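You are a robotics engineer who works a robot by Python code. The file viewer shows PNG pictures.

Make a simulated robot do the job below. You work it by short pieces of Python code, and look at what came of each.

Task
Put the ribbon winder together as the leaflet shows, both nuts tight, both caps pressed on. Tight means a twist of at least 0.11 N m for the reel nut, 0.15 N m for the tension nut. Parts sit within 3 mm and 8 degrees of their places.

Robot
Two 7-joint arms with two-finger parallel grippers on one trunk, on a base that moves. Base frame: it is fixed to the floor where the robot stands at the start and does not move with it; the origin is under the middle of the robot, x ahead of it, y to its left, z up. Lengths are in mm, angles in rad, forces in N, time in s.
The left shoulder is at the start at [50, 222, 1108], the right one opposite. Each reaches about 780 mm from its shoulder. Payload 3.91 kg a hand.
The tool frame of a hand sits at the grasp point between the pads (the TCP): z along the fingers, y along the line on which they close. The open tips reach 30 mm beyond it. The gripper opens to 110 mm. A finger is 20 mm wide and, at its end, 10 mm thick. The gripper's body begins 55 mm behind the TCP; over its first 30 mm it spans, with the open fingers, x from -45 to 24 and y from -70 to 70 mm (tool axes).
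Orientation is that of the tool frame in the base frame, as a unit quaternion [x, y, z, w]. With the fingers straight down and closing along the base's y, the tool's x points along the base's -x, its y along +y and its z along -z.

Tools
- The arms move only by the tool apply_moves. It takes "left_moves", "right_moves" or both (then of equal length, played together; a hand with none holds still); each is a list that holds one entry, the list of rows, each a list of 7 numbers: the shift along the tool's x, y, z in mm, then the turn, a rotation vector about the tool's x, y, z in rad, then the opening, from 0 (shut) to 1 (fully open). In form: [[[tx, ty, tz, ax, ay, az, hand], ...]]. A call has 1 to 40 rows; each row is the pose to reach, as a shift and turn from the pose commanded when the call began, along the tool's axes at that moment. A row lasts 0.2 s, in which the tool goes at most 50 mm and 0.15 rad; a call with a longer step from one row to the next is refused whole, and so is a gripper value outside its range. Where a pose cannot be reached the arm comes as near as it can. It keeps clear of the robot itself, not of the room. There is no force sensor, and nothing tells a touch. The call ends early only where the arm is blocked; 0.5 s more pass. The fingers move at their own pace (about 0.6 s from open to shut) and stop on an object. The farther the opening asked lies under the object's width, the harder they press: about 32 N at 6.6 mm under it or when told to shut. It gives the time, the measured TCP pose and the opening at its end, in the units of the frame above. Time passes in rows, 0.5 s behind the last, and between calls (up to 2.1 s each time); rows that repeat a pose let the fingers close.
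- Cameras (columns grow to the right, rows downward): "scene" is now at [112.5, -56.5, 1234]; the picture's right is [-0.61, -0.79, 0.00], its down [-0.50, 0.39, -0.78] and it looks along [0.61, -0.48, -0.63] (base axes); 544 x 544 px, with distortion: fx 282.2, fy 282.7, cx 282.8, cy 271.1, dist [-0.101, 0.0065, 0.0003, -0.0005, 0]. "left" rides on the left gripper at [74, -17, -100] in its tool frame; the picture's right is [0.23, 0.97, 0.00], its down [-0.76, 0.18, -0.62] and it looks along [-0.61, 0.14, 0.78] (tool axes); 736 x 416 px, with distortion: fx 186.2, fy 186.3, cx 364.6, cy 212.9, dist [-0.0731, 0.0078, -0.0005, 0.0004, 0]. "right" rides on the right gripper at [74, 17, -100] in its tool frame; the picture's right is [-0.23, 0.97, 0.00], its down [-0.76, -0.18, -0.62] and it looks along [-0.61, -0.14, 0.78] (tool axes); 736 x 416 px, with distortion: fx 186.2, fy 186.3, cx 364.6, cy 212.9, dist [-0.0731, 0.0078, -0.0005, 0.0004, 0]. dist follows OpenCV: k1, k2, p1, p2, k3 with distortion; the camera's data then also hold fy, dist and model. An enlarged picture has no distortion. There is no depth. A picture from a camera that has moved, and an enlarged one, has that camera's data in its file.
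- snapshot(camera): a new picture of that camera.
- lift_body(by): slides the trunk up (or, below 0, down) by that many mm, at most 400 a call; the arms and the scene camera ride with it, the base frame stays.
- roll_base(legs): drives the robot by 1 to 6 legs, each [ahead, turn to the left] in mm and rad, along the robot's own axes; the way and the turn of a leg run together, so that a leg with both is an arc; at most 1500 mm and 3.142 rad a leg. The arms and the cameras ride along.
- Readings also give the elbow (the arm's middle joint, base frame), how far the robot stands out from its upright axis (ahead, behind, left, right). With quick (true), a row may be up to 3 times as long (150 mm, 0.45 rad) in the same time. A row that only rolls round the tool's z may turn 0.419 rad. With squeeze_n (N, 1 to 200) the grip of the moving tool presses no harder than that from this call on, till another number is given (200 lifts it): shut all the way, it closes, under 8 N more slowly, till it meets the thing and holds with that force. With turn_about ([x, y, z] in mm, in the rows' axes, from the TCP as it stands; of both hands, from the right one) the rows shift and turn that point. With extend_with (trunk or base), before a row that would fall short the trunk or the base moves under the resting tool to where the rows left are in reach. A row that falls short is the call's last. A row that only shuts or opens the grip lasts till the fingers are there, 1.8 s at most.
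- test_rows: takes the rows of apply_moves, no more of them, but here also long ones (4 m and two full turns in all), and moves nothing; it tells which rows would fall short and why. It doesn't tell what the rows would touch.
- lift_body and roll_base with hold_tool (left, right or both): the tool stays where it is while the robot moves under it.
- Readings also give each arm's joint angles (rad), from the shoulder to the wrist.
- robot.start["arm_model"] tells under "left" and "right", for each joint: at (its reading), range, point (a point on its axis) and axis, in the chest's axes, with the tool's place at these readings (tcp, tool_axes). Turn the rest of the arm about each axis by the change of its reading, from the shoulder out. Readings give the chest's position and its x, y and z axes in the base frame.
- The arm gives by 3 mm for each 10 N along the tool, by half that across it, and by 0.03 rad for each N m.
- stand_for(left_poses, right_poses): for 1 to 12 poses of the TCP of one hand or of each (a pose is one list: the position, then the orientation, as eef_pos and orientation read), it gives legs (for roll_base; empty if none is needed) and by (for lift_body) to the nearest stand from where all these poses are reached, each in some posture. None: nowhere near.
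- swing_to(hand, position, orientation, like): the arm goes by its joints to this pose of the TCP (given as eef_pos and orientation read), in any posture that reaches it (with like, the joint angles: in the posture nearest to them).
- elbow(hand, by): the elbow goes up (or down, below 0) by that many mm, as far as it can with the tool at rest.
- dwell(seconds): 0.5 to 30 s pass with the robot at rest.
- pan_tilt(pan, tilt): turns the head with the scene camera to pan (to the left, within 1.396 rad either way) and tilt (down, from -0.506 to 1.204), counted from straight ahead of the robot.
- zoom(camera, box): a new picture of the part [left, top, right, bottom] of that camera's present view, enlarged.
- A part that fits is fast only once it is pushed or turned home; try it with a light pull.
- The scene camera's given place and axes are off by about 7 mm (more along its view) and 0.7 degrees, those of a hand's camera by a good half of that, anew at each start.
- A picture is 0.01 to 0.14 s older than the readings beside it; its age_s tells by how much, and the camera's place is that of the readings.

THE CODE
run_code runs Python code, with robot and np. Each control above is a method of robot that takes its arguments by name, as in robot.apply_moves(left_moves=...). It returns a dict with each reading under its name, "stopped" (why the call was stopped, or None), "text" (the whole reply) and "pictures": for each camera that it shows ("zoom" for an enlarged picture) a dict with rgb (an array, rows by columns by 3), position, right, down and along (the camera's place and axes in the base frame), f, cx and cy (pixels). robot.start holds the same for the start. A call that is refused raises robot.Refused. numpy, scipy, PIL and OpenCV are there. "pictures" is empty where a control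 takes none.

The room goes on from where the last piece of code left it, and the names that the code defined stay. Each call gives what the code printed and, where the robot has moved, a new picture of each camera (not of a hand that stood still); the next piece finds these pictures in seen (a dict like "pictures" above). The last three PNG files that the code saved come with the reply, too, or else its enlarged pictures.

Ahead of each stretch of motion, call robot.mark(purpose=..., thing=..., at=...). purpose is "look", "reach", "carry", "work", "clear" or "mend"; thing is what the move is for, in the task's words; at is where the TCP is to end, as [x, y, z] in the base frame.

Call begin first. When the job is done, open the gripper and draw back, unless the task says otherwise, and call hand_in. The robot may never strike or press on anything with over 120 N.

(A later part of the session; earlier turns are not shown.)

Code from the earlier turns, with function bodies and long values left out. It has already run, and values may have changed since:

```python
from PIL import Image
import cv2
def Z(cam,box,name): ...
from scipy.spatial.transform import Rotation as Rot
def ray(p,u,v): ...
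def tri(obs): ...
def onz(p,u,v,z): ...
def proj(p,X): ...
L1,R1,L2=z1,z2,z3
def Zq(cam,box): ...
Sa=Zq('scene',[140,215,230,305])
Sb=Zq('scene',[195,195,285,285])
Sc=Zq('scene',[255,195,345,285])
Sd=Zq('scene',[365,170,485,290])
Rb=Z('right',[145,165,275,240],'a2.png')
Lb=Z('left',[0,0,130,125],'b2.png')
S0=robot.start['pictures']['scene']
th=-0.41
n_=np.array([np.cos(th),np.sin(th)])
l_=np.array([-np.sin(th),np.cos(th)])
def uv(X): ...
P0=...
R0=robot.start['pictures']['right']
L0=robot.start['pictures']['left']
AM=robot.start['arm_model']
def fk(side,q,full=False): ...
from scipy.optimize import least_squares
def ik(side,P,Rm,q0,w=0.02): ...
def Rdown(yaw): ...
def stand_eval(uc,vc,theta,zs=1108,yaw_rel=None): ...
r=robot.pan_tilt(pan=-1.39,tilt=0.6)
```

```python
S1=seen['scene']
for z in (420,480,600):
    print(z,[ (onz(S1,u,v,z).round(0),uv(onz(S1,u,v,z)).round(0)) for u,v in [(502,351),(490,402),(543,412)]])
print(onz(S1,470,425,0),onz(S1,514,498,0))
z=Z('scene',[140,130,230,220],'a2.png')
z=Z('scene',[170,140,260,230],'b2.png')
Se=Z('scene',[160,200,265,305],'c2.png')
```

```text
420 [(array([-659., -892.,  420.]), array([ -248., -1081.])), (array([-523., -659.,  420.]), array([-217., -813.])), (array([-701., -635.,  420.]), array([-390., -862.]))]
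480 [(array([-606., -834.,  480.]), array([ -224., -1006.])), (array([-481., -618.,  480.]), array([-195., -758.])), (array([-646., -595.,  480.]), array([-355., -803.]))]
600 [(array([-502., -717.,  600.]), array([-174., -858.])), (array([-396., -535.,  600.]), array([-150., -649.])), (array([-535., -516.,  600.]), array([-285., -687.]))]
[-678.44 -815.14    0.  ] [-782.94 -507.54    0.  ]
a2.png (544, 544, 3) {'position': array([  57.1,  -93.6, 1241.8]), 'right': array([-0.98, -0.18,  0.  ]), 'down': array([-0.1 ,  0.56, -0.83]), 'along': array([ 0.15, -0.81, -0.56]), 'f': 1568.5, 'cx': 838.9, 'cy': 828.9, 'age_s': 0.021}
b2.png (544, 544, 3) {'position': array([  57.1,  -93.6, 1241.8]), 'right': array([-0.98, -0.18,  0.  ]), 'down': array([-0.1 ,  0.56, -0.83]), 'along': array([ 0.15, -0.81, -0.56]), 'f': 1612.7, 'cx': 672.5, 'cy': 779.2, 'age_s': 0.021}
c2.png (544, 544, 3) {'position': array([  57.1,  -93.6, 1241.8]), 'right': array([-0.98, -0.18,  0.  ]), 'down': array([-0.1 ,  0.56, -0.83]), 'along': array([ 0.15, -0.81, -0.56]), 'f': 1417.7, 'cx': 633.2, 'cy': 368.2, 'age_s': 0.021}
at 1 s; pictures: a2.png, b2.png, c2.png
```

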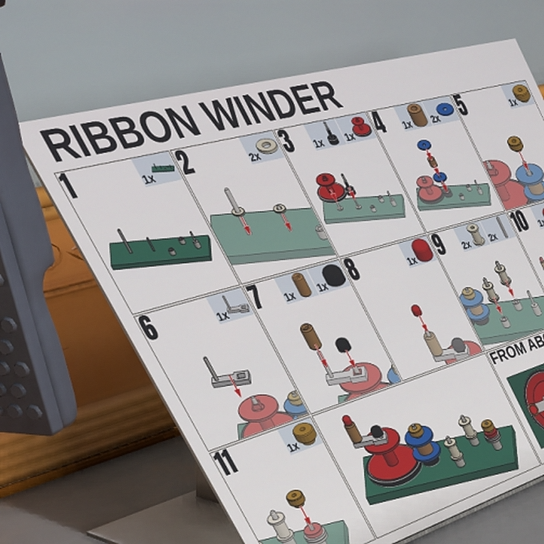

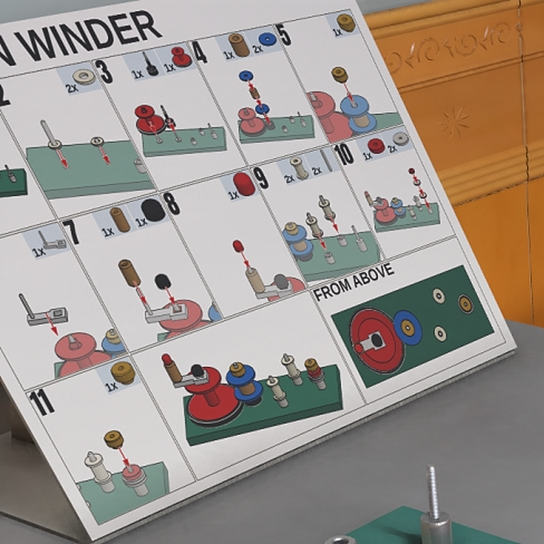

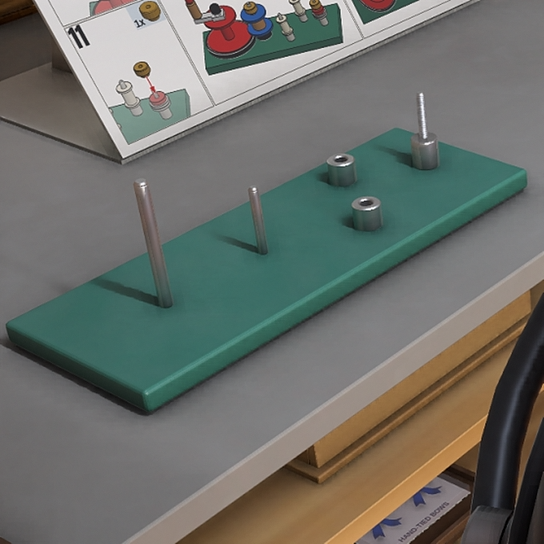

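```python
import time
def arm_family(side,W):
    """all elbow swivels for wrist centre W (chest frame), fingers down: returns best margin"""
    pass
rgL=np.array(AM['left']['range'])
def ikm(side,P,Rm,q0,iters=60):
    rg=np.array(AM[side]['range']);q=np.array(q0,float)
    for it in range(iters):
        p,R,pts,axs=fk(side,q,True)
        J=np.vstack([np.cross(axs,p-pts).T/300,axs.T])
        e=np.r_[(P-p)/300,Rot.from_matrix(Rm@R.T).as_rotvec()]
        Jp=J.T@np.linalg.inv(J@J.T+1e-4*np.eye(6))
        lo=q-rg[:,0];hi=rg[:,1]-q
        g=np.exp(-np.clip(lo,-.1,9)/0.2)-np.exp(-np.clip(hi,-.1,9)/0.2);g[6]=0
        dq=Jp@e+(np.eye(7)-Jp@J)@g*(0.25 if it<iters-6 else 0)
        s=np.abs(dq).max()
        q=q+dq*min(1,0.3/max(s,1e-9))
    p,R=fk(side,q);mg=np.minimum(q-rg[:,0],rg[:,1]-q)[:6]
    return q,np.linalg.norm(p-P),mg.min(),int(mg.argmin())
def margin(P):
    az=np.arctan2(P[1]-222,P[0]-50)
    q0=np.array([1.2,np.clip(az+0.8,0.2,2.3),-1.2,1.5,1.5,-1.4,0.8])
    q,e,m,j=ikm('left',P,Rdown(az+np.pi),q0,30)
    return (m if e<2 else -1),j,q
# margin map against azimuth, radius and height
for dz in (-400,-330,-270,-200,-130):
    print('TCP z rel chest',dz)
    for rr in (170,200,240,300,400,500,540,570):
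        print(rr,[ '%5.2f/%d'%margin(np.array([50+rr*np.cos(a),222+rr*np.sin(a),dz]))[:2] for a in np.radians([-30,0,30,60,90,110])])
```

```text
TCP z rel chest -400
170 [' 0.19/3', ' 0.19/3', ' 0.19/3', ' 0.19/3', ' 0.11/2', '-0.11/2']
200 [' 0.27/3', ' 0.27/3', ' 0.27/3', ' 0.27/3', ' 0.17/2', '-0.03/2']
240 [' 0.38/3', ' 0.38/3', ' 0.38/3', ' 0.38/3', ' 0.23/2', ' 0.03/2']
300 [' 0.58/3', ' 0.58/3', ' 0.58/3', ' 0.58/3', ' 0.28/2', ' 0.09/2']
400 [' 0.65/5', ' 0.73/5', ' 0.91/5', ' 0.79/2', ' 0.24/2', ' 0.15/2']
500 [' 0.37/1', ' 0.73/5', ' 0.82/5', ' 0.88/2', ' 0.21/2', ' 0.18/1']
540 [' 0.14/1', ' 0.42/3', ' 0.42/3', ' 0.43/3', ' 0.24/0', ' 0.31/1']
570 ['-1.00/1', '-1.00/3', '-1.00/3', '-1.00/3', '-1.00/2', '-1.00/3']
TCP z rel chest -330
170 [' 0.00/3', ' 0.00/3', ' 0.00/3', ' 0.00/3', ' 0.00/3', ' 0.00/3']
200 [' 0.09/3', ' 0.09/3', ' 0.09/3', ' 0.09/3', ' 0.09/3', ' 0.09/3']
240 [' 0.22/3', ' 0.22/3', ' 0.22/3', ' 0.22/3', ' 0.22/3', ' 0.20/1']
300 [' 0.43/3', ' 0.43/3', ' 0.43/3', ' 0.43/3', ' 0.26/1', ' 0.22/1']
400 [' 0.57/5', ' 0.60/5', ' 0.75/5', ' 0.79/1', ' 0.32/1', ' 0.17/1']
500 [' 0.44/1', ' 0.61/5', ' 0.68/5', ' 0.90/5', ' 0.45/2', ' 0.19/1']
540 [' 0.27/1', ' 0.62/5', ' 0.66/5', ' 0.74/3', ' 0.28/2', ' 0.27/1']
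570 ['-0.04/1', ' 0.11/3', ' 0.14/3', ' 0.15/3', ' 0.09/0', ' 0.15/3']
TCP z rel chest -270
170 ['-0.11/3', '-0.11/3', '-0.11/3', '-0.11/3', '-0.11/3', '-0.11/3']
200 ['-0.01/3', '-0.01/3', '-0.01/3', '-0.01/3', '-0.01/3', '-0.01/3']
240 [' 0.13/3', ' 0.13/3', ' 0.13/3', ' 0.13/3', ' 0.09/1', ' 0.07/1']
300 [' 0.35/3', ' 0.35/3', ' 0.35/3', ' 0.35/3', ' 0.11/1', ' 0.03/1']
400 [' 0.52/5', ' 0.51/5', ' 0.60/5', ' 0.70/1', ' 0.22/1', ' 0.07/1']
500 [' 0.47/1', ' 0.51/5', ' 0.55/5', ' 0.73/5', ' 0.45/1', ' 0.14/1']
540 [' 0.32/1', ' 0.52/5', ' 0.53/5', ' 0.66/5', ' 0.59/1', ' 0.24/1']
570 [' 0.14/1', ' 0.50/3', ' 0.50/3', ' 0.50/3', ' 0.43/2', ' 0.38/1']
TCP z rel chest -200
170 ['-0.18/3', '-0.18/3', '-0.18/3', '-0.18/3', '-0.27/1', '-0.49/1']
200 ['-0.07/3', '-0.07/3', '-0.07/3', '-0.07/3', '-0.23/1', '-0.46/1']
240 [' 0.08/3', ' 0.08/3', ' 0.08/3', ' 0.08/3', '-0.17/1', '-0.41/1']
300 [' 0.31/3', ' 0.31/3', ' 0.31/3', ' 0.31/3', '-0.07/1', '-0.31/1']
400 [' 0.48/5', ' 0.42/5', ' 0.42/5', ' 0.63/5', ' 0.13/1', '-0.12/1']
500 [' 0.46/5', ' 0.43/5', ' 0.40/5', ' 0.51/5', ' 0.39/1', ' 0.07/1']
540 [' 0.34/1', ' 0.42/5', ' 0.40/5', ' 0.45/5', ' 0.54/1', ' 0.20/1']
570 [' 0.18/1', ' 0.42/5', ' 0.40/5', ' 0.41/5', ' 0.54/5', ' 0.35/1']
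TCP z rel chest -130
170 ['-0.14/3', '-0.14/3', '-0.14/3', '-0.14/3', '-0.21/1', '-0.54/1']
200 ['-0.04/3', '-0.04/3', '-0.04/3', '-0.04/3', '-0.18/1', '-0.52/1']
240 [' 0.11/3', ' 0.10/3', ' 0.10/3', ' 0.10/3', '-0.14/1', '-0.48/1']
300 [' 0.33/3', ' 0.32/5', ' 0.25/5', ' 0.33/3', '-0.06/1', '-0.39/1']
400 [' 0.44/5', ' 0.35/5', ' 0.23/5', ' 0.44/5', ' 0.11/1', '-0.21/1']
500 [' 0.40/5', ' 0.35/5', ' 0.27/5', ' 0.27/5', ' 0.36/1', ' 0.03/1']
540 [' 0.33/1', ' 0.34/5', ' 0.28/5', ' 0.21/5', ' 0.45/5', ' 0.18/1']
570 [' 0.16/1', ' 0.32/5', ' 0.28/5', ' 0.22/5', ' 0.40/5', ' 0.35/1']
at 1 s; pictures: none, as the robot has not moved
```

```python
def camR(p):
    M=np.stack([p['right'],p['down'],p['along']],1).astype(float);U,_,Vt=np.linalg.svd(M);return U@Vt
def nrm(p,u,v):
    if 'dist' in p and p['dist'] is not None:
        K=np.array([[p['f'],0,p['cx']],[0,p.get('fy',p['f']),p['cy']],[0,0,1]])
        return cv2.undistortPointsIter(np.array([[[u,v]]],float),K,np.array(p['dist'],float),None,None,(3,100,1e-9))[0,0]
    return np.array([(u-p['cx'])/p['f'],(v-p['cy'])/p['f']])
OBS=[]  # (cam, pos, R, name, xy, sigma)
def ob(cam,p,name,u,v,s=1.2):
    OBS.append((cam,np.array(p['position'],float),camR(p),name,nrm(p,u,v),s/p['f']))
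for nm,a,b,c in [('nutA',(Sc,109,482),(L1,484,160),(R1,338,121)),('nutB',(Sc,224,457),(L1,419,128),(R1,264,116)),('drum',(Sc,96,188),(L1,386,291),(R1,267,314)),('core',(Sc,370,182),(L1,226,215),(R1,72,289)),('washerR',(Sc,195,194),(L1,343,290),(R1,171,319)),('spindle',(Sc,342,211),(L1,244,173),(R1,134,249)),('pin1',(Sc,305,313),(L1,312,140),(R1,189,185)),('pin2',(Sc,437,293),(L1,215,90),(R1,97,174)),('rollerM',(Sb,225,282),(L2,219,160),(R1,407,299)),('crank',(Sa,77,378),(L2,502,203),(R1,696,240))]:
    ob('scene',a[0],nm,*a[1:]);ob('left',b[0],nm,*b[1:]);ob('right',c[0],nm,*c[1:])
for nm,a,b in [('rollerL',(Sa,143,111),(L2,398,324)),('redw',(Sa,186,253),(L2,423,242)),('crankpin',(Sa,152,250),(L2,437,230)),('steelL',(Sb,410,147),(L1,406,358)),('steelR',(Sc,152,132),(L1,344,333)),('handle',(Sc,284,110),(L1,255,290))]:
    ob('scene',a[0],nm,*a[1:]);ob('left',b[0],nm,*b[1:])
for nm,a,b,c in [('ax1f',(Sd,129,308),(Rb,573,246),(Se,165,303)),('ax1',(Sd,158,207),(Rb,502,328),(Se,140,183)),('ax2f',(Sd,222,295),(Rb,445,230),(Se,263,252)),('ax2',(Sd,241,241),(Rb,399,272),(Se,253,189)),('sockF',(Sd,321,241),(Rb,274,256),(Se,341,159)),('sockN',(Sd,332,286),(Rb,298,189),(Se,366,203)),('stud',(Sd,430,208),(Rb,100,243),(Se,420,94))]:
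    ob('scene',a[0],nm,*a[1:]);ob('right',b[0],nm,*b[1:]);ob('scene',c[0],nm,*c[1:])
ob('left',Lb,'ax1f',213,225,2);ob('left',Lb,'ax2f',29,127,2)
ob('scene',S0,'tabFL',110,323,1);ob('left',L2,'tabFL',654,147,2)
CAMS=['scene','left','right'];PRI=dict(scene=(5,.009),left=(3,.005),right=(3,.005))
def BA(OBS,shot_sig=(0.5,0.002),verbose=True):
    names=sorted({o[3] for o in OBS});ni={n:i for i,n in enumerate(names)}
    keys=[];si=[]
    for o in OBS:
        k=(o[0],)+tuple(o[1].round(1))
        if k not in keys: keys.append(k)
        si.append(keys.index(k))
    si=np.array(si);ci=np.array([CAMS.index(o[0]) for o in OBS]);pi=np.array([ni[o[3]] for o in OBS])
    C=np.array([o[1] for o in OBS]);Rm=np.array([o[2] for o in OBS]);xy=np.array([o[4] for o in OBS]);sg=np.array([o[5] for o in OBS])
    X0=[]
    for n in names:
        A=np.eye(3)*1e-6;b=np.zeros(3)
        for o in OBS:
            if o[3]==n:
                d=o[2]@np.r_[o[4],1];d/=np.linalg.norm(d);M=np.eye(3)-np.outer(d,d);A+=M;b+=M@o[1]
        X0.append(np.linalg.solve(A,b))
    ns=len(keys);pr=np.r_[np.concatenate([[PRI[c][0]]*3+[PRI[c][1]]*3 for c in CAMS]),np.tile([shot_sig[0]]*3+[shot_sig[1]]*3,ns)]
    def f(x):
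        m=(x[:len(pr)]*pr);cm=m[:18].reshape(3,6);sm=m[18:].reshape(ns,6);X=x[len(pr):].reshape(-1,3)
        d=cm[ci]+sm[si]
        c=np.einsum('nji,nj->ni',Rm,X[pi]-C)-d[:,:3]
        c=Rot.from_rotvec(d[:,3:]).inv().apply(c)
        return np.r_[((c[:,:2]/c[:,2:]-xy)/sg[:,None]).ravel(),x[:len(pr)]]
    s=least_squares(f,np.r_[np.zeros(len(pr)),np.ravel(X0)],loss='soft_l1',f_scale=2)
    m=s.x[:len(pr)]*pr;X=s.x[len(pr):].reshape(-1,3)
    cov=np.linalg.pinv(s.jac.T@s.jac);sd=np.sqrt(np.diag(cov))
    res=s.fun[:2*len(OBS)].reshape(-1,2)
    if verbose:
        print('rms',np.sqrt((res**2).mean()),[(OBS[i][0],OBS[i][3],res[i].round(1)) for i in np.where(np.abs(res).max(1)>3)[0]])
        for i,c in enumerate(CAMS): print(c,m[6*i:6*i+3],np.degrees(m[6*i+3:6*i+6]),'sd',(sd[:len(pr)]*pr)[6*i:6*i+3],np.degrees((sd[:len(pr)]*pr)[6*i+3:6*i+6]))
    return {n:X[ni[n]] for n in names},{c:m[6*i:6*i+6] for i,c in enumerate(CAMS)},{n:sd[len(pr):].reshape(-1,3)[ni[n]] for n in names}
PT,MC,SD=BA(OBS)
for k,X in PT.items(): print(k,X,uv(X),SD[k])
```

```text
rms 0.3413865830054559 []
scene [-2.45  3.25 -5.47] [ 0.02 -0.41 -0.45] sd [2.35 2.86 2.15] [0.23 0.23 0.2 ]
left [-2.29 -0.61 -1.08] [-0.05 -0.18  0.02] sd [2.26 2.6  2.43] [0.21 0.22 0.21]
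right [1.04 1.25 2.05] [-0.03  0.06  0.12] sd [2.59 2.36 2.45] [0.22 0.21 0.2 ]
ax1 [ 449.15 -711.48  893.28] [ 695.52 -473.48] [5.05 9.09 5.77]
ax1f [ 450.59 -713.77  815.63] [ 697.76 -475.  ] [4.91 8.87 6.5 ]
ax2 [ 421.3  -783.32  856.65] [ 698.62 -550.46] [ 4.97 10.58  6.55]
ax2f [ 421.24 -783.23  814.42] [ 698.53 -550.4 ] [ 4.83 10.27  6.84]
core [ 607.26 -550.95  835.06] [ 776.55 -263.23] [6.21 6.44 5.91]
crank [ 676.77 -104.08  820.79] [662.17 174.31] [6.98 2.82 6.22]
crankpin [ 685.92 -146.83  858.28] [687.6  138.76] [7.44 2.92 6.04]
drum [ 626.43 -407.18  872.97] [ 736.81 -123.73] [6.1  4.65 5.28]
handle [ 679.81 -558.82  839.59] [ 846.22 -241.53] [7.79 7.46 6.48]
nutA [ 513.23 -331.32  824.05] [602.76 -99.28] [4.73 3.77 5.66]
nutB [ 499.19 -376.18  823.4 ] [ 607.76 -146.02] [4.61 4.18 5.67]
pin1 [ 510.41 -424.61  864.69] [ 637.36 -185.96] [4.71 4.63 5.21]
pin2 [ 489.47 -475.81  864.68] [ 638.57 -241.27] [4.56 5.19 5.25]
redw [ 737.44 -168.4   817.46] [743.45 139.5 ] [8.56 3.22 6.84]
rollerL [ 819.71 -184.38  843.05] [825.27 157.64] [10.51  3.57  7.02]
rollerM [ 670.89 -314.44  839.36] [740.63 -20.96] [6.69 3.9  5.75]
sockF [ 407.43 -882.25  829.92] [ 725.33 -646.72] [ 5.23 13.1   7.55]
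sockN [ 369.81 -827.11  829.96] [ 668.86 -611.15] [ 4.48 11.43  7.06]
spindle [ 540.06 -468.89  880.32] [ 682.2  -214.76] [5.09 5.15 5.11]
steelL [ 747.5  -461.04  822.82] [ 869.32 -124.87] [9.07 6.49 6.95]
steelR [ 727.59 -512.74  822.44] [ 871.67 -180.22] [8.69 7.1  6.88]
stud [ 361.27 -918.73  864.45] [ 697.54 -698.58] [ 4.72 14.    7.22]
tabFL [599.82   9.19 812.71] [546.45 247.53] [7.41 3.3  8.58]
washerR [ 681.21 -504.55  810.93] [ 825.87 -191.2 ] [7.23 6.09 6.35]
at 1 s; pictures: none, as the robot has not moved
```

```python
robot.mark(purpose='reach',thing='stand at the ribbon winder and its parts',at=[280,-810,1172])
r=robot.roll_base(legs=[[0,-1.391],[454,0],[0,0.372]])
print(r['text'])
r=robot.pan_tilt(pan=0.25,tilt=0.62)
print(r['text'])
```

```text
t: 9.1
left_eef_pos: [274.7, -802.3, 1172.0]
left_orientation: [0.485, 0.874, 0.0, 0.0]
left_width: 110.0
left_joint angles: [2.007, 0.075, -1.281, 1.246, 1.913, -1.991, 1.311]
left_elbow: [436.9, -599.7, 1240.3]
right_eef_pos: [-22.6, -839.1, 1158.8]
right_orientation: [0.486, 0.874, 0.0, 0.0]
right_width: 110.1
right_joint angles: [0.04, 2.131, 0.59, 2.047, -0.77, 1.777, -2.414]
right_elbow: [-287.8, -745.5, 1276.9]
trunk travel left (down, up): [-350.0, 132.0]
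robot x, y, heading: [83.2, -445.5, -1.01]
stands out: [448.0, 293.0, 293.0, 543.0]
chest position: [80.5, -449.1, 1107.4]
chest axes: [[0.5281, -0.8492, 0.0], [0.8492, 0.5281, -0.0002], [0.0002, 0.0001, 1.0]]
head pan, tilt: [-1.389, 0.599]
t: 11.2
left_eef_pos: [274.7, -802.2, 1172.1]
left_orientation: [0.484, 0.875, 0.0, -0.001]
left_width: 110.0
left_joint angles: [2.007, 0.075, -1.279, 1.246, 1.913, -1.991, 1.311]
left_elbow: [436.9, -599.7, 1240.3]
right_eef_pos: [-22.7, -839.3, 1158.7]
right_orientation: [0.486, 0.874, 0.0, 0.0]
right_width: 110.1
right_joint angles: [0.04, 2.129, 0.59, 2.047, -0.77, 1.777, -2.414]
right_elbow: [-287.8, -745.5, 1276.9]
trunk travel left (down, up): [-350.0, 132.0]
robot x, y, heading: [83.2, -445.5, -1.01]
stands out: [448.0, 293.0, 293.0, 543.0]
chest position: [80.3, -449.1, 1107.4]
chest axes: [[0.5284, -0.849, 0.0], [0.849, 0.5284, 0.0], [0.0, 0.0, 1.0]]
head pan, tilt: [0.248, 0.62]
at 11 s; pictures: scene, right, left
```

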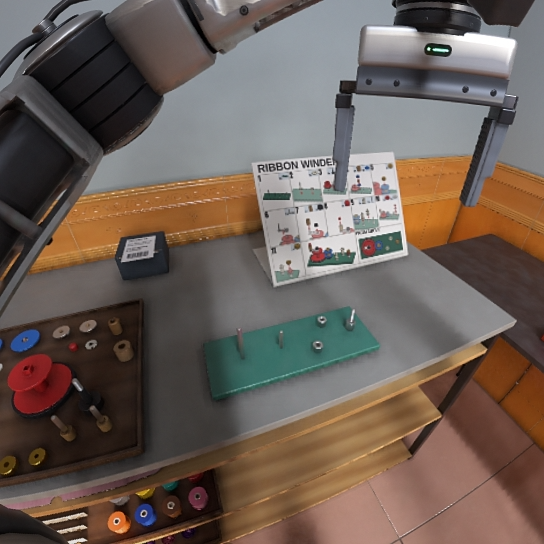

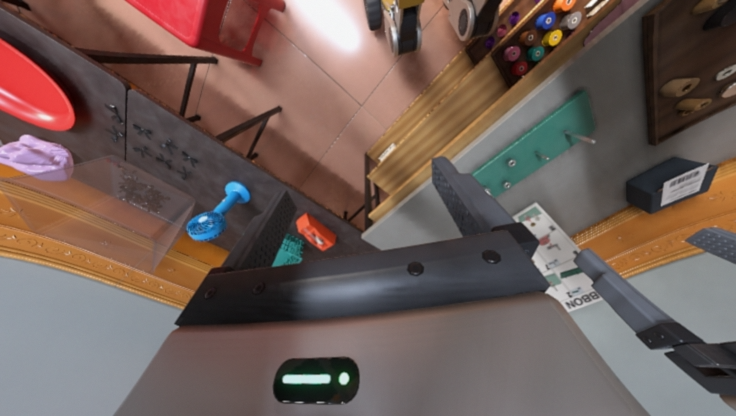

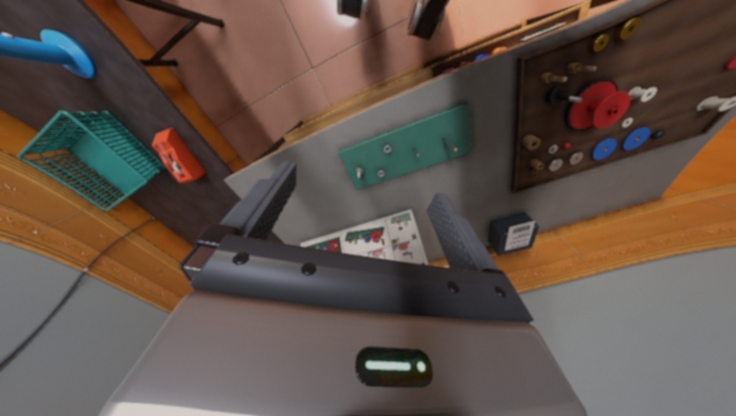

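```python
def up(p,name,box=None,k=2):
    im=p['rgb'] if isinstance(p,dict) else p
    if box is not None: im=im[box[1]:box[3],box[0]:box[2]]
    Image.fromarray(cv2.resize(im,None,fx=k,fy=k,interpolation=cv2.INTER_CUBIC)).save(name)
a=Zq('scene',[252,160,342,250]);b=Zq('scene',[325,150,415,240]);c=Zq('scene',[300,200,410,290])
up(a,'a2.png');up(b,'b2.png');up(c,'c2.png')
```

```text
at 11 s; pictures: a2.png, b2.png, c2.png
```

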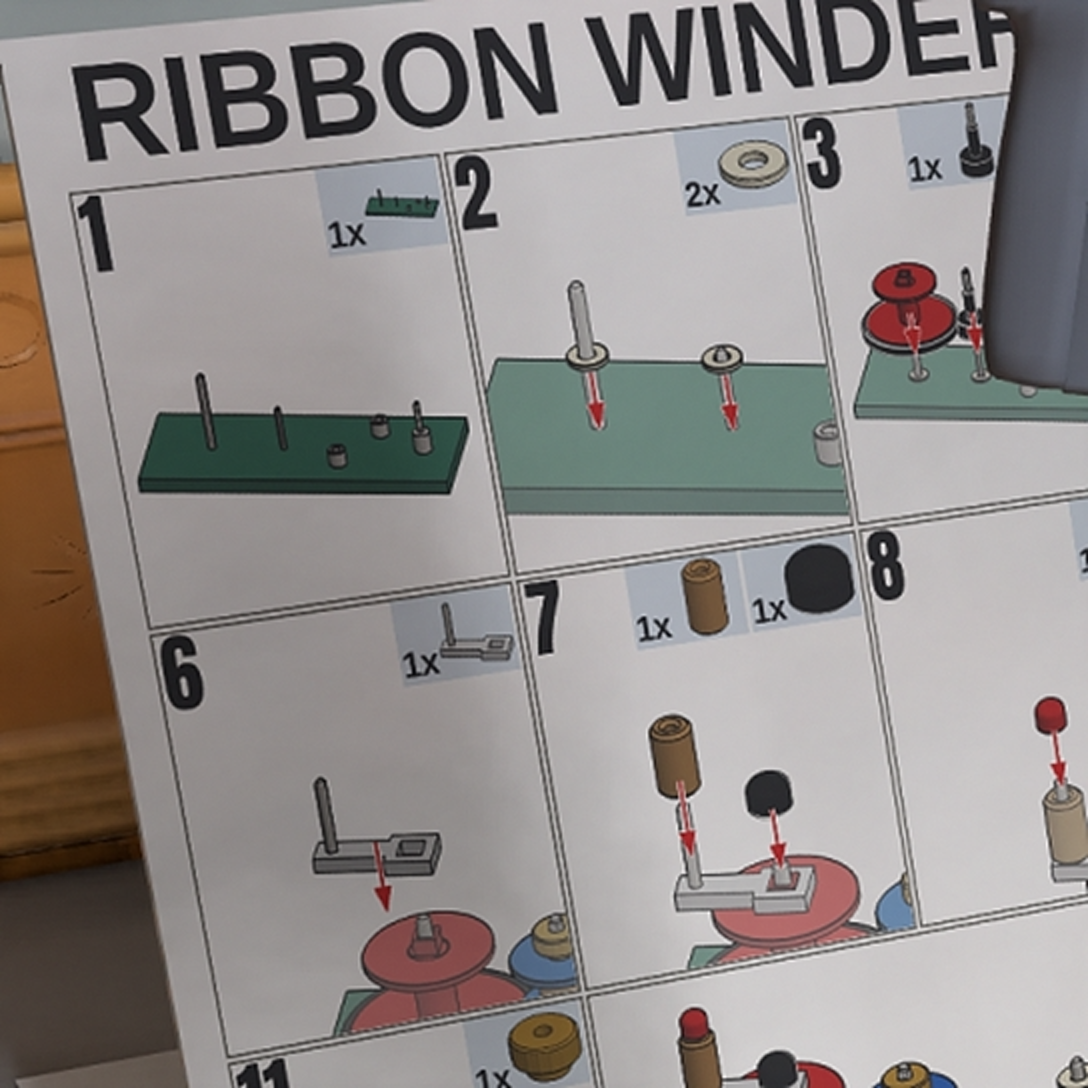

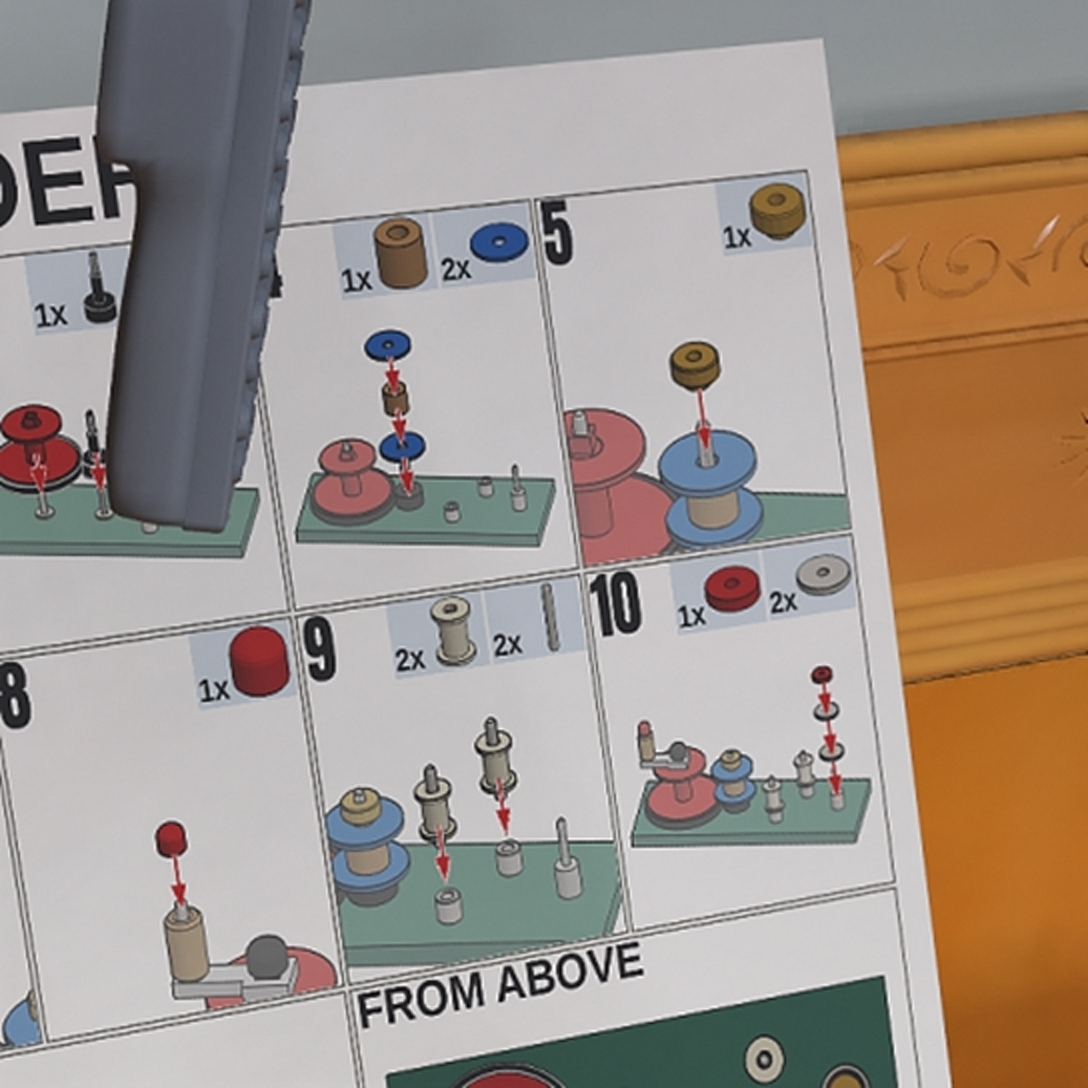

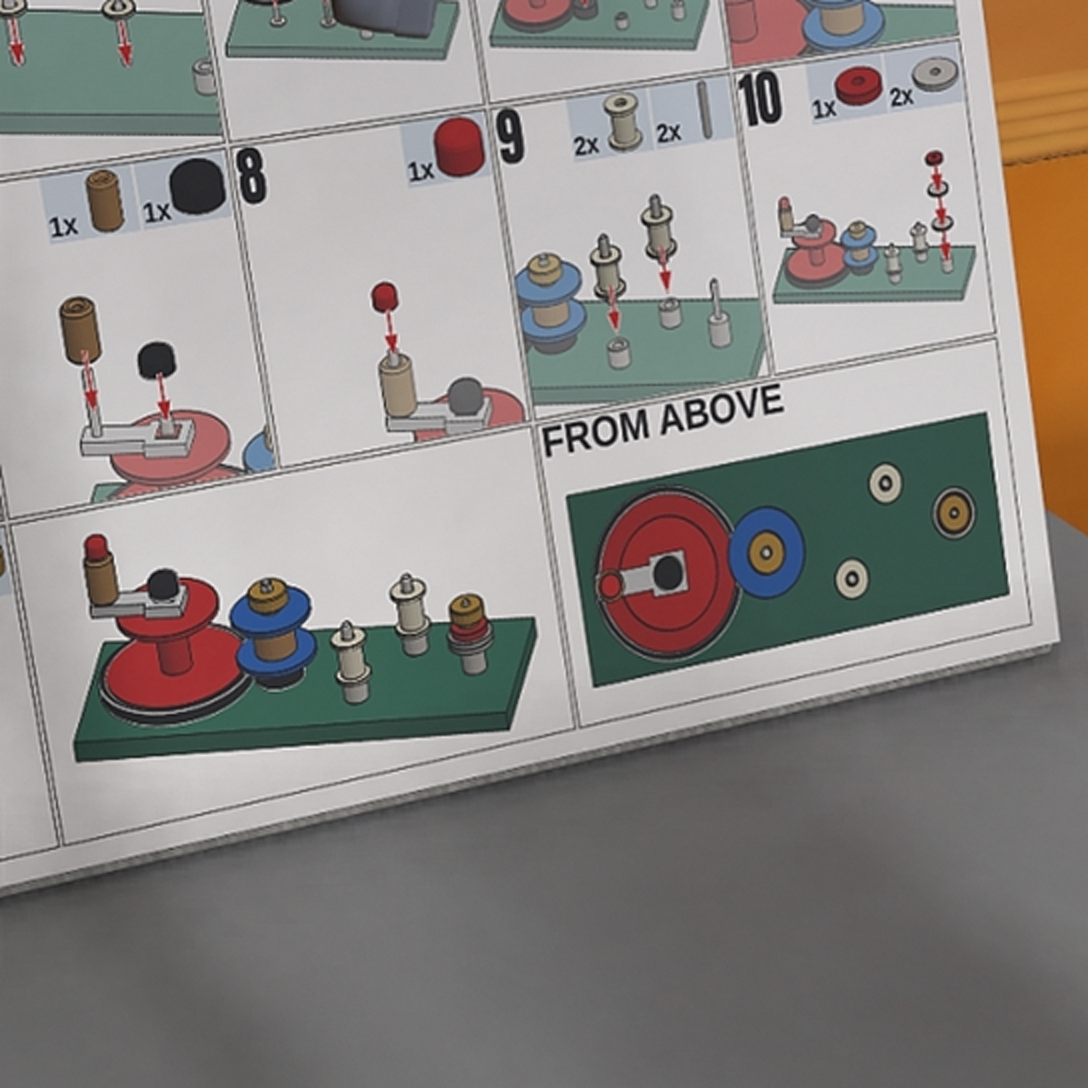

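```python
def grid(p,name,box=None,k=2,step=50,marks=None):
    im=p['rgb'];x0=y0=0
    if box is not None: x0,y0=box[:2];im=im[box[1]:box[3],box[0]:box[2]]
    im=cv2.resize(im,None,fx=k,fy=k,interpolation=cv2.INTER_CUBIC).copy()
    if marks is not None:
        for u,v in marks:
            cv2.circle(im,(int(round(((u-x0+.5)*k-.5)*16)),int(round(((v-y0+.5)*k-.5)*16))),16,(0,255,0),-1,cv2.LINE_AA,4)
    Image.fromarray(im).save(name)
A1=Zq('scene',[215,300,305,390]);A2=Zq('scene',[285,285,375,375]);A3=Zq('left',[340,110,470,184])
up(A1,'a2.png');up(A2,'b2.png');up(A3,'c2.png')
```

```text
at 11 s; pictures: a2.png, b2.png, c2.png
```

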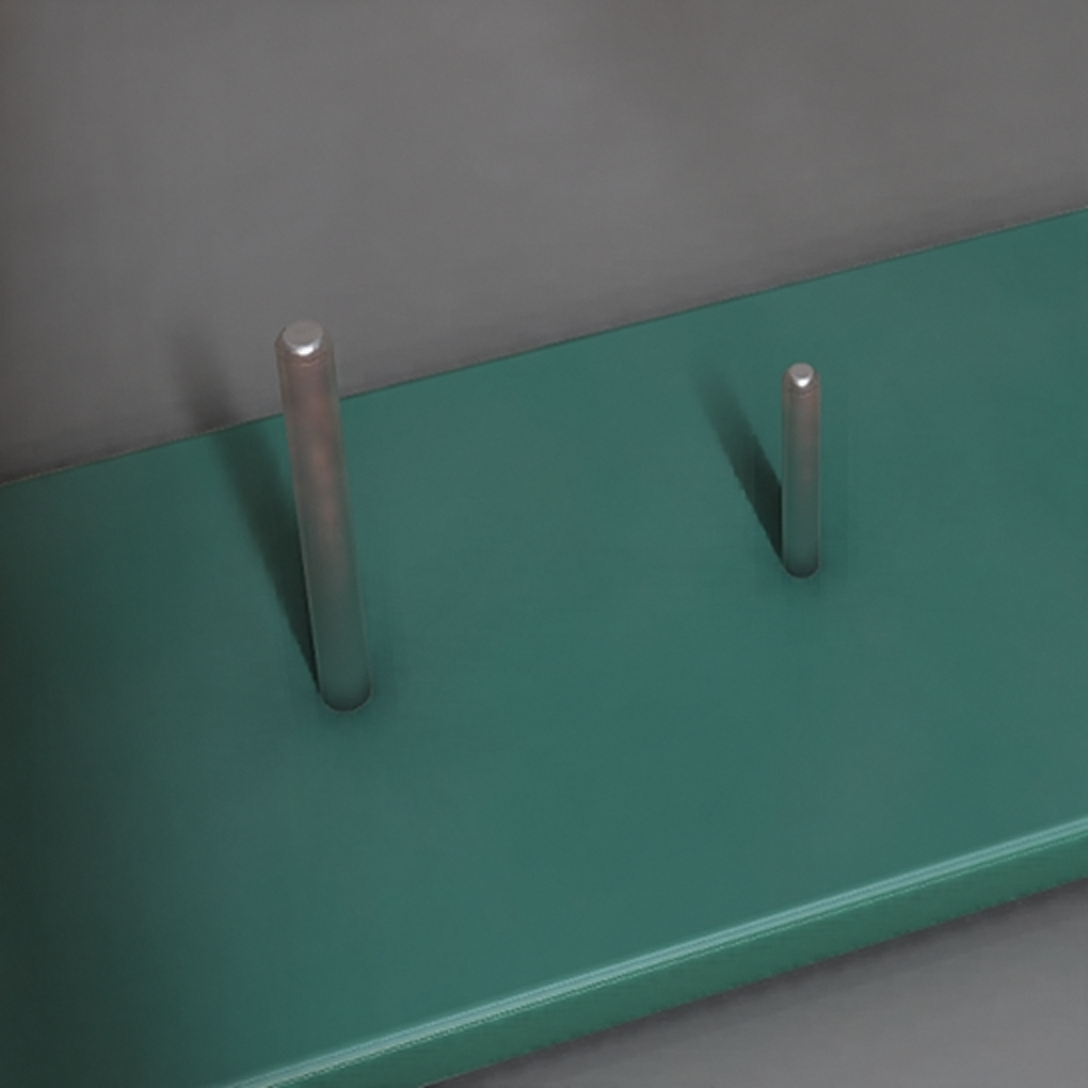

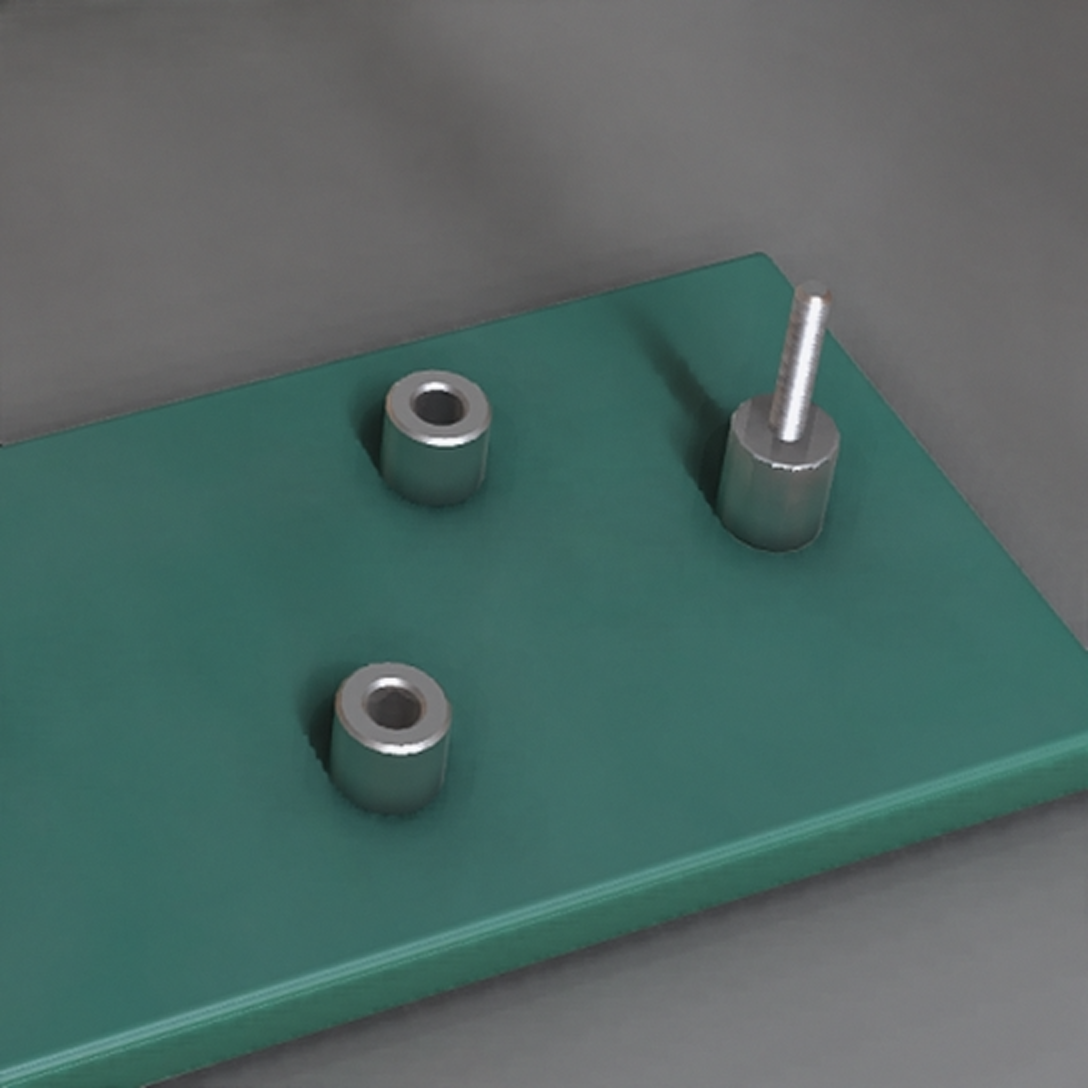

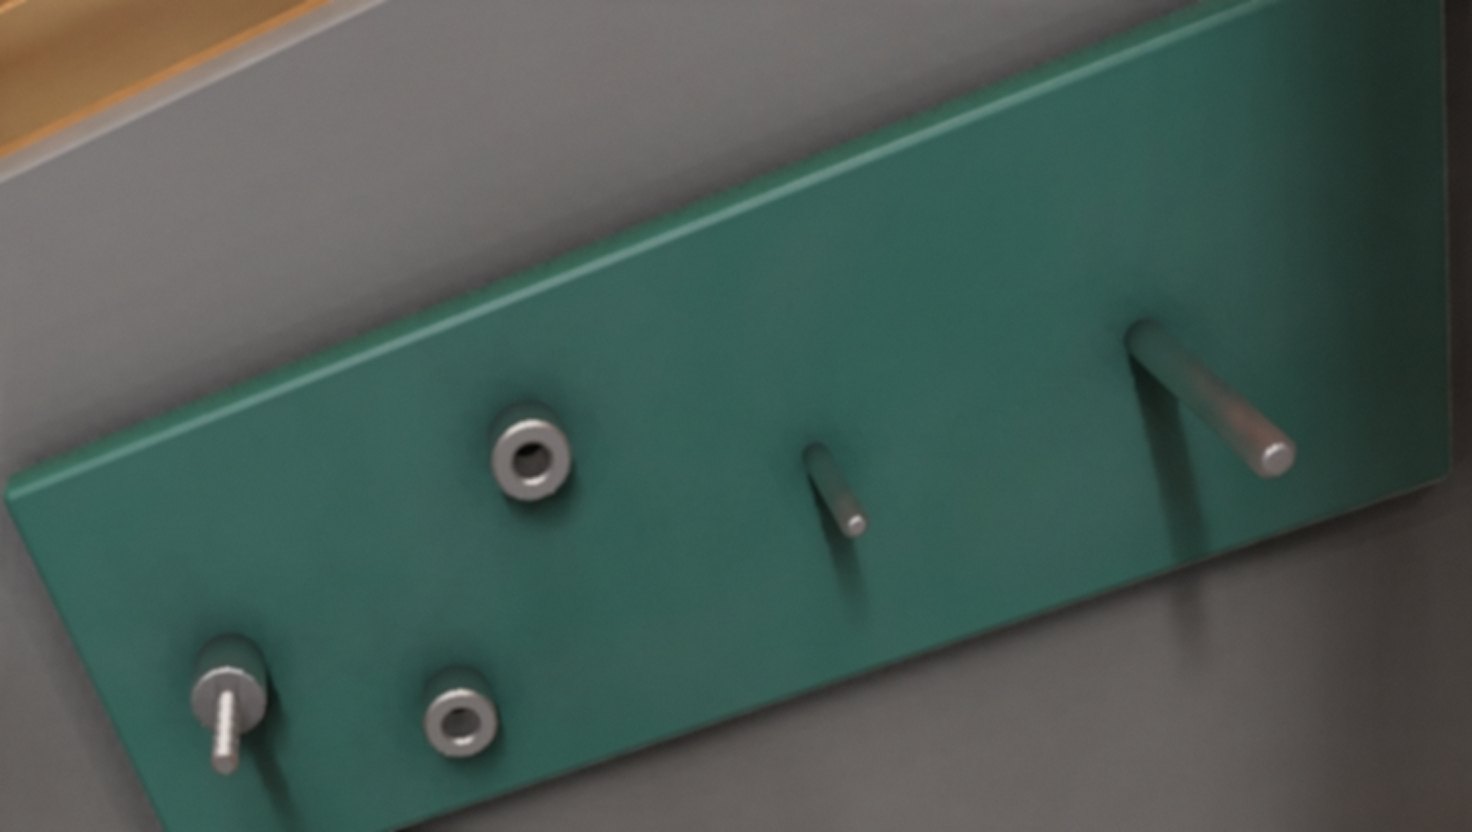

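```python
A4=Zq('scene',[48,300,140,392]);A5=Zq('scene',[20,365,122,475]);A6=Zq('left',[510,90,670,180]);A7=Zq('left',[520,15,680,105]);A8=Zq('right',[490,115,614,195])
up(A4,'a2.png');up(A5,'b2.png');up(A6,'c2.png')
```

```text
at 11 s; pictures: a2.png, b2.png, c2.png
```

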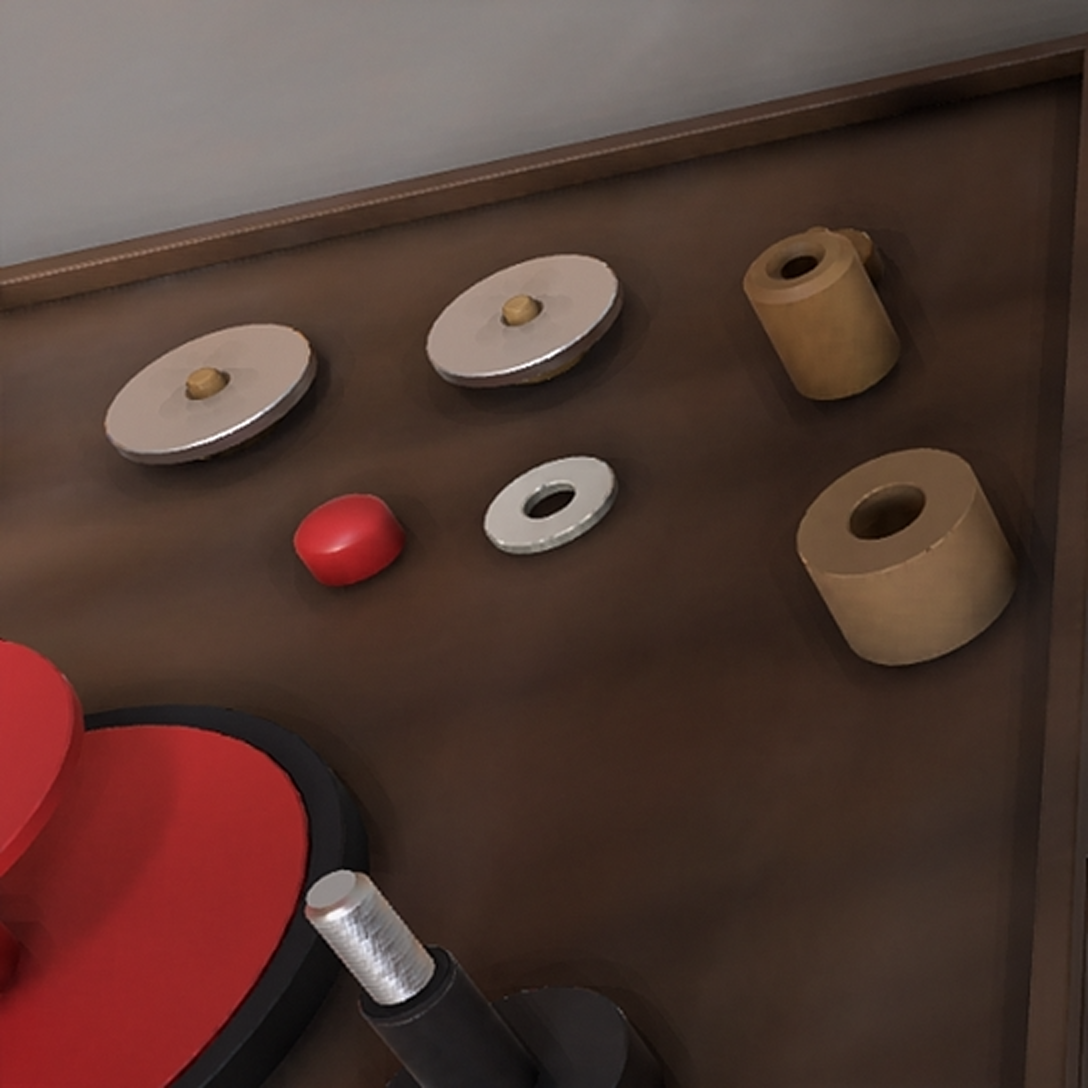

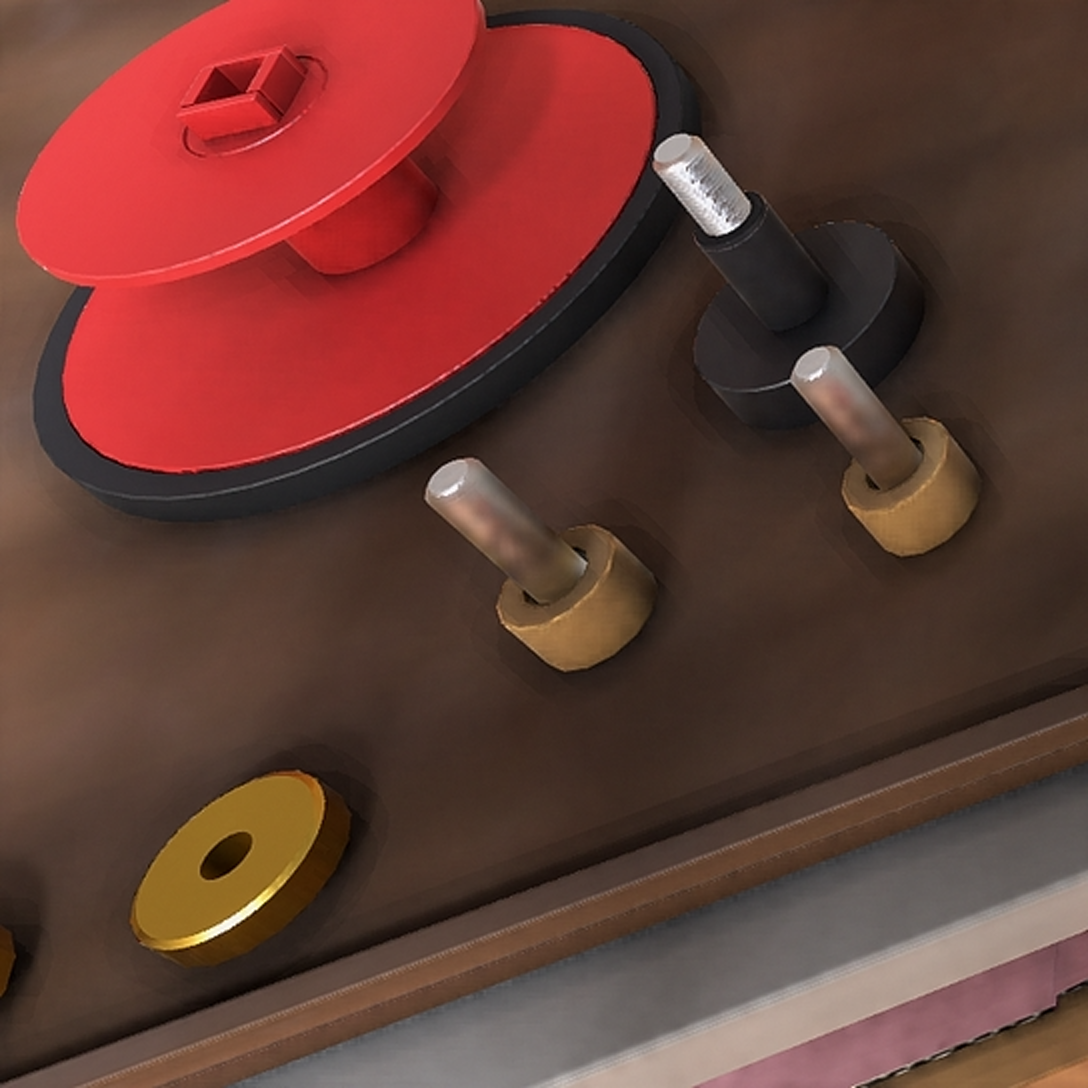

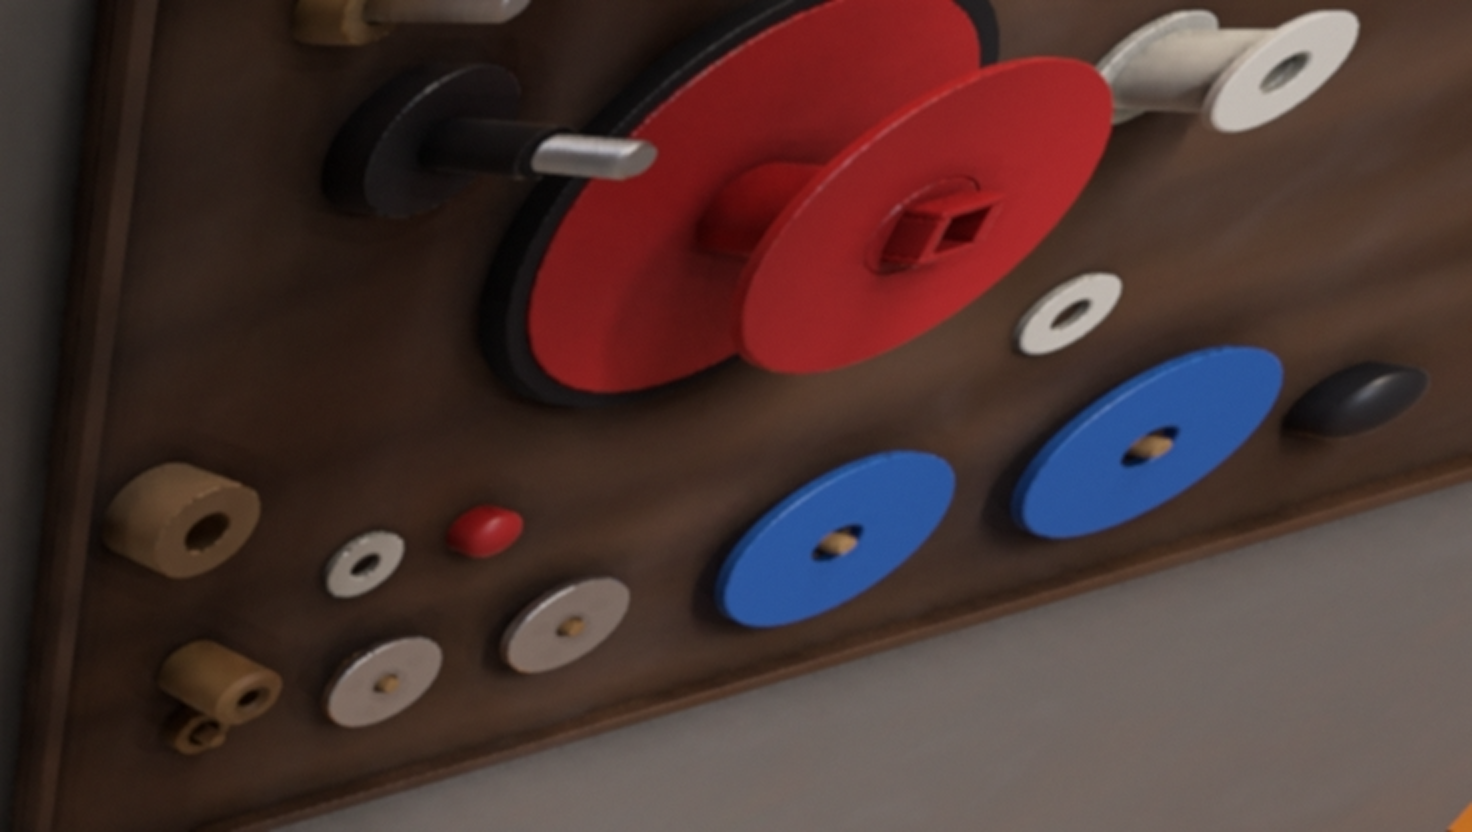

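```python
up(A7,'a2.png');up(A8,'b2.png')
```

```text
at 11 s; pictures: a2.png, b2.png
```

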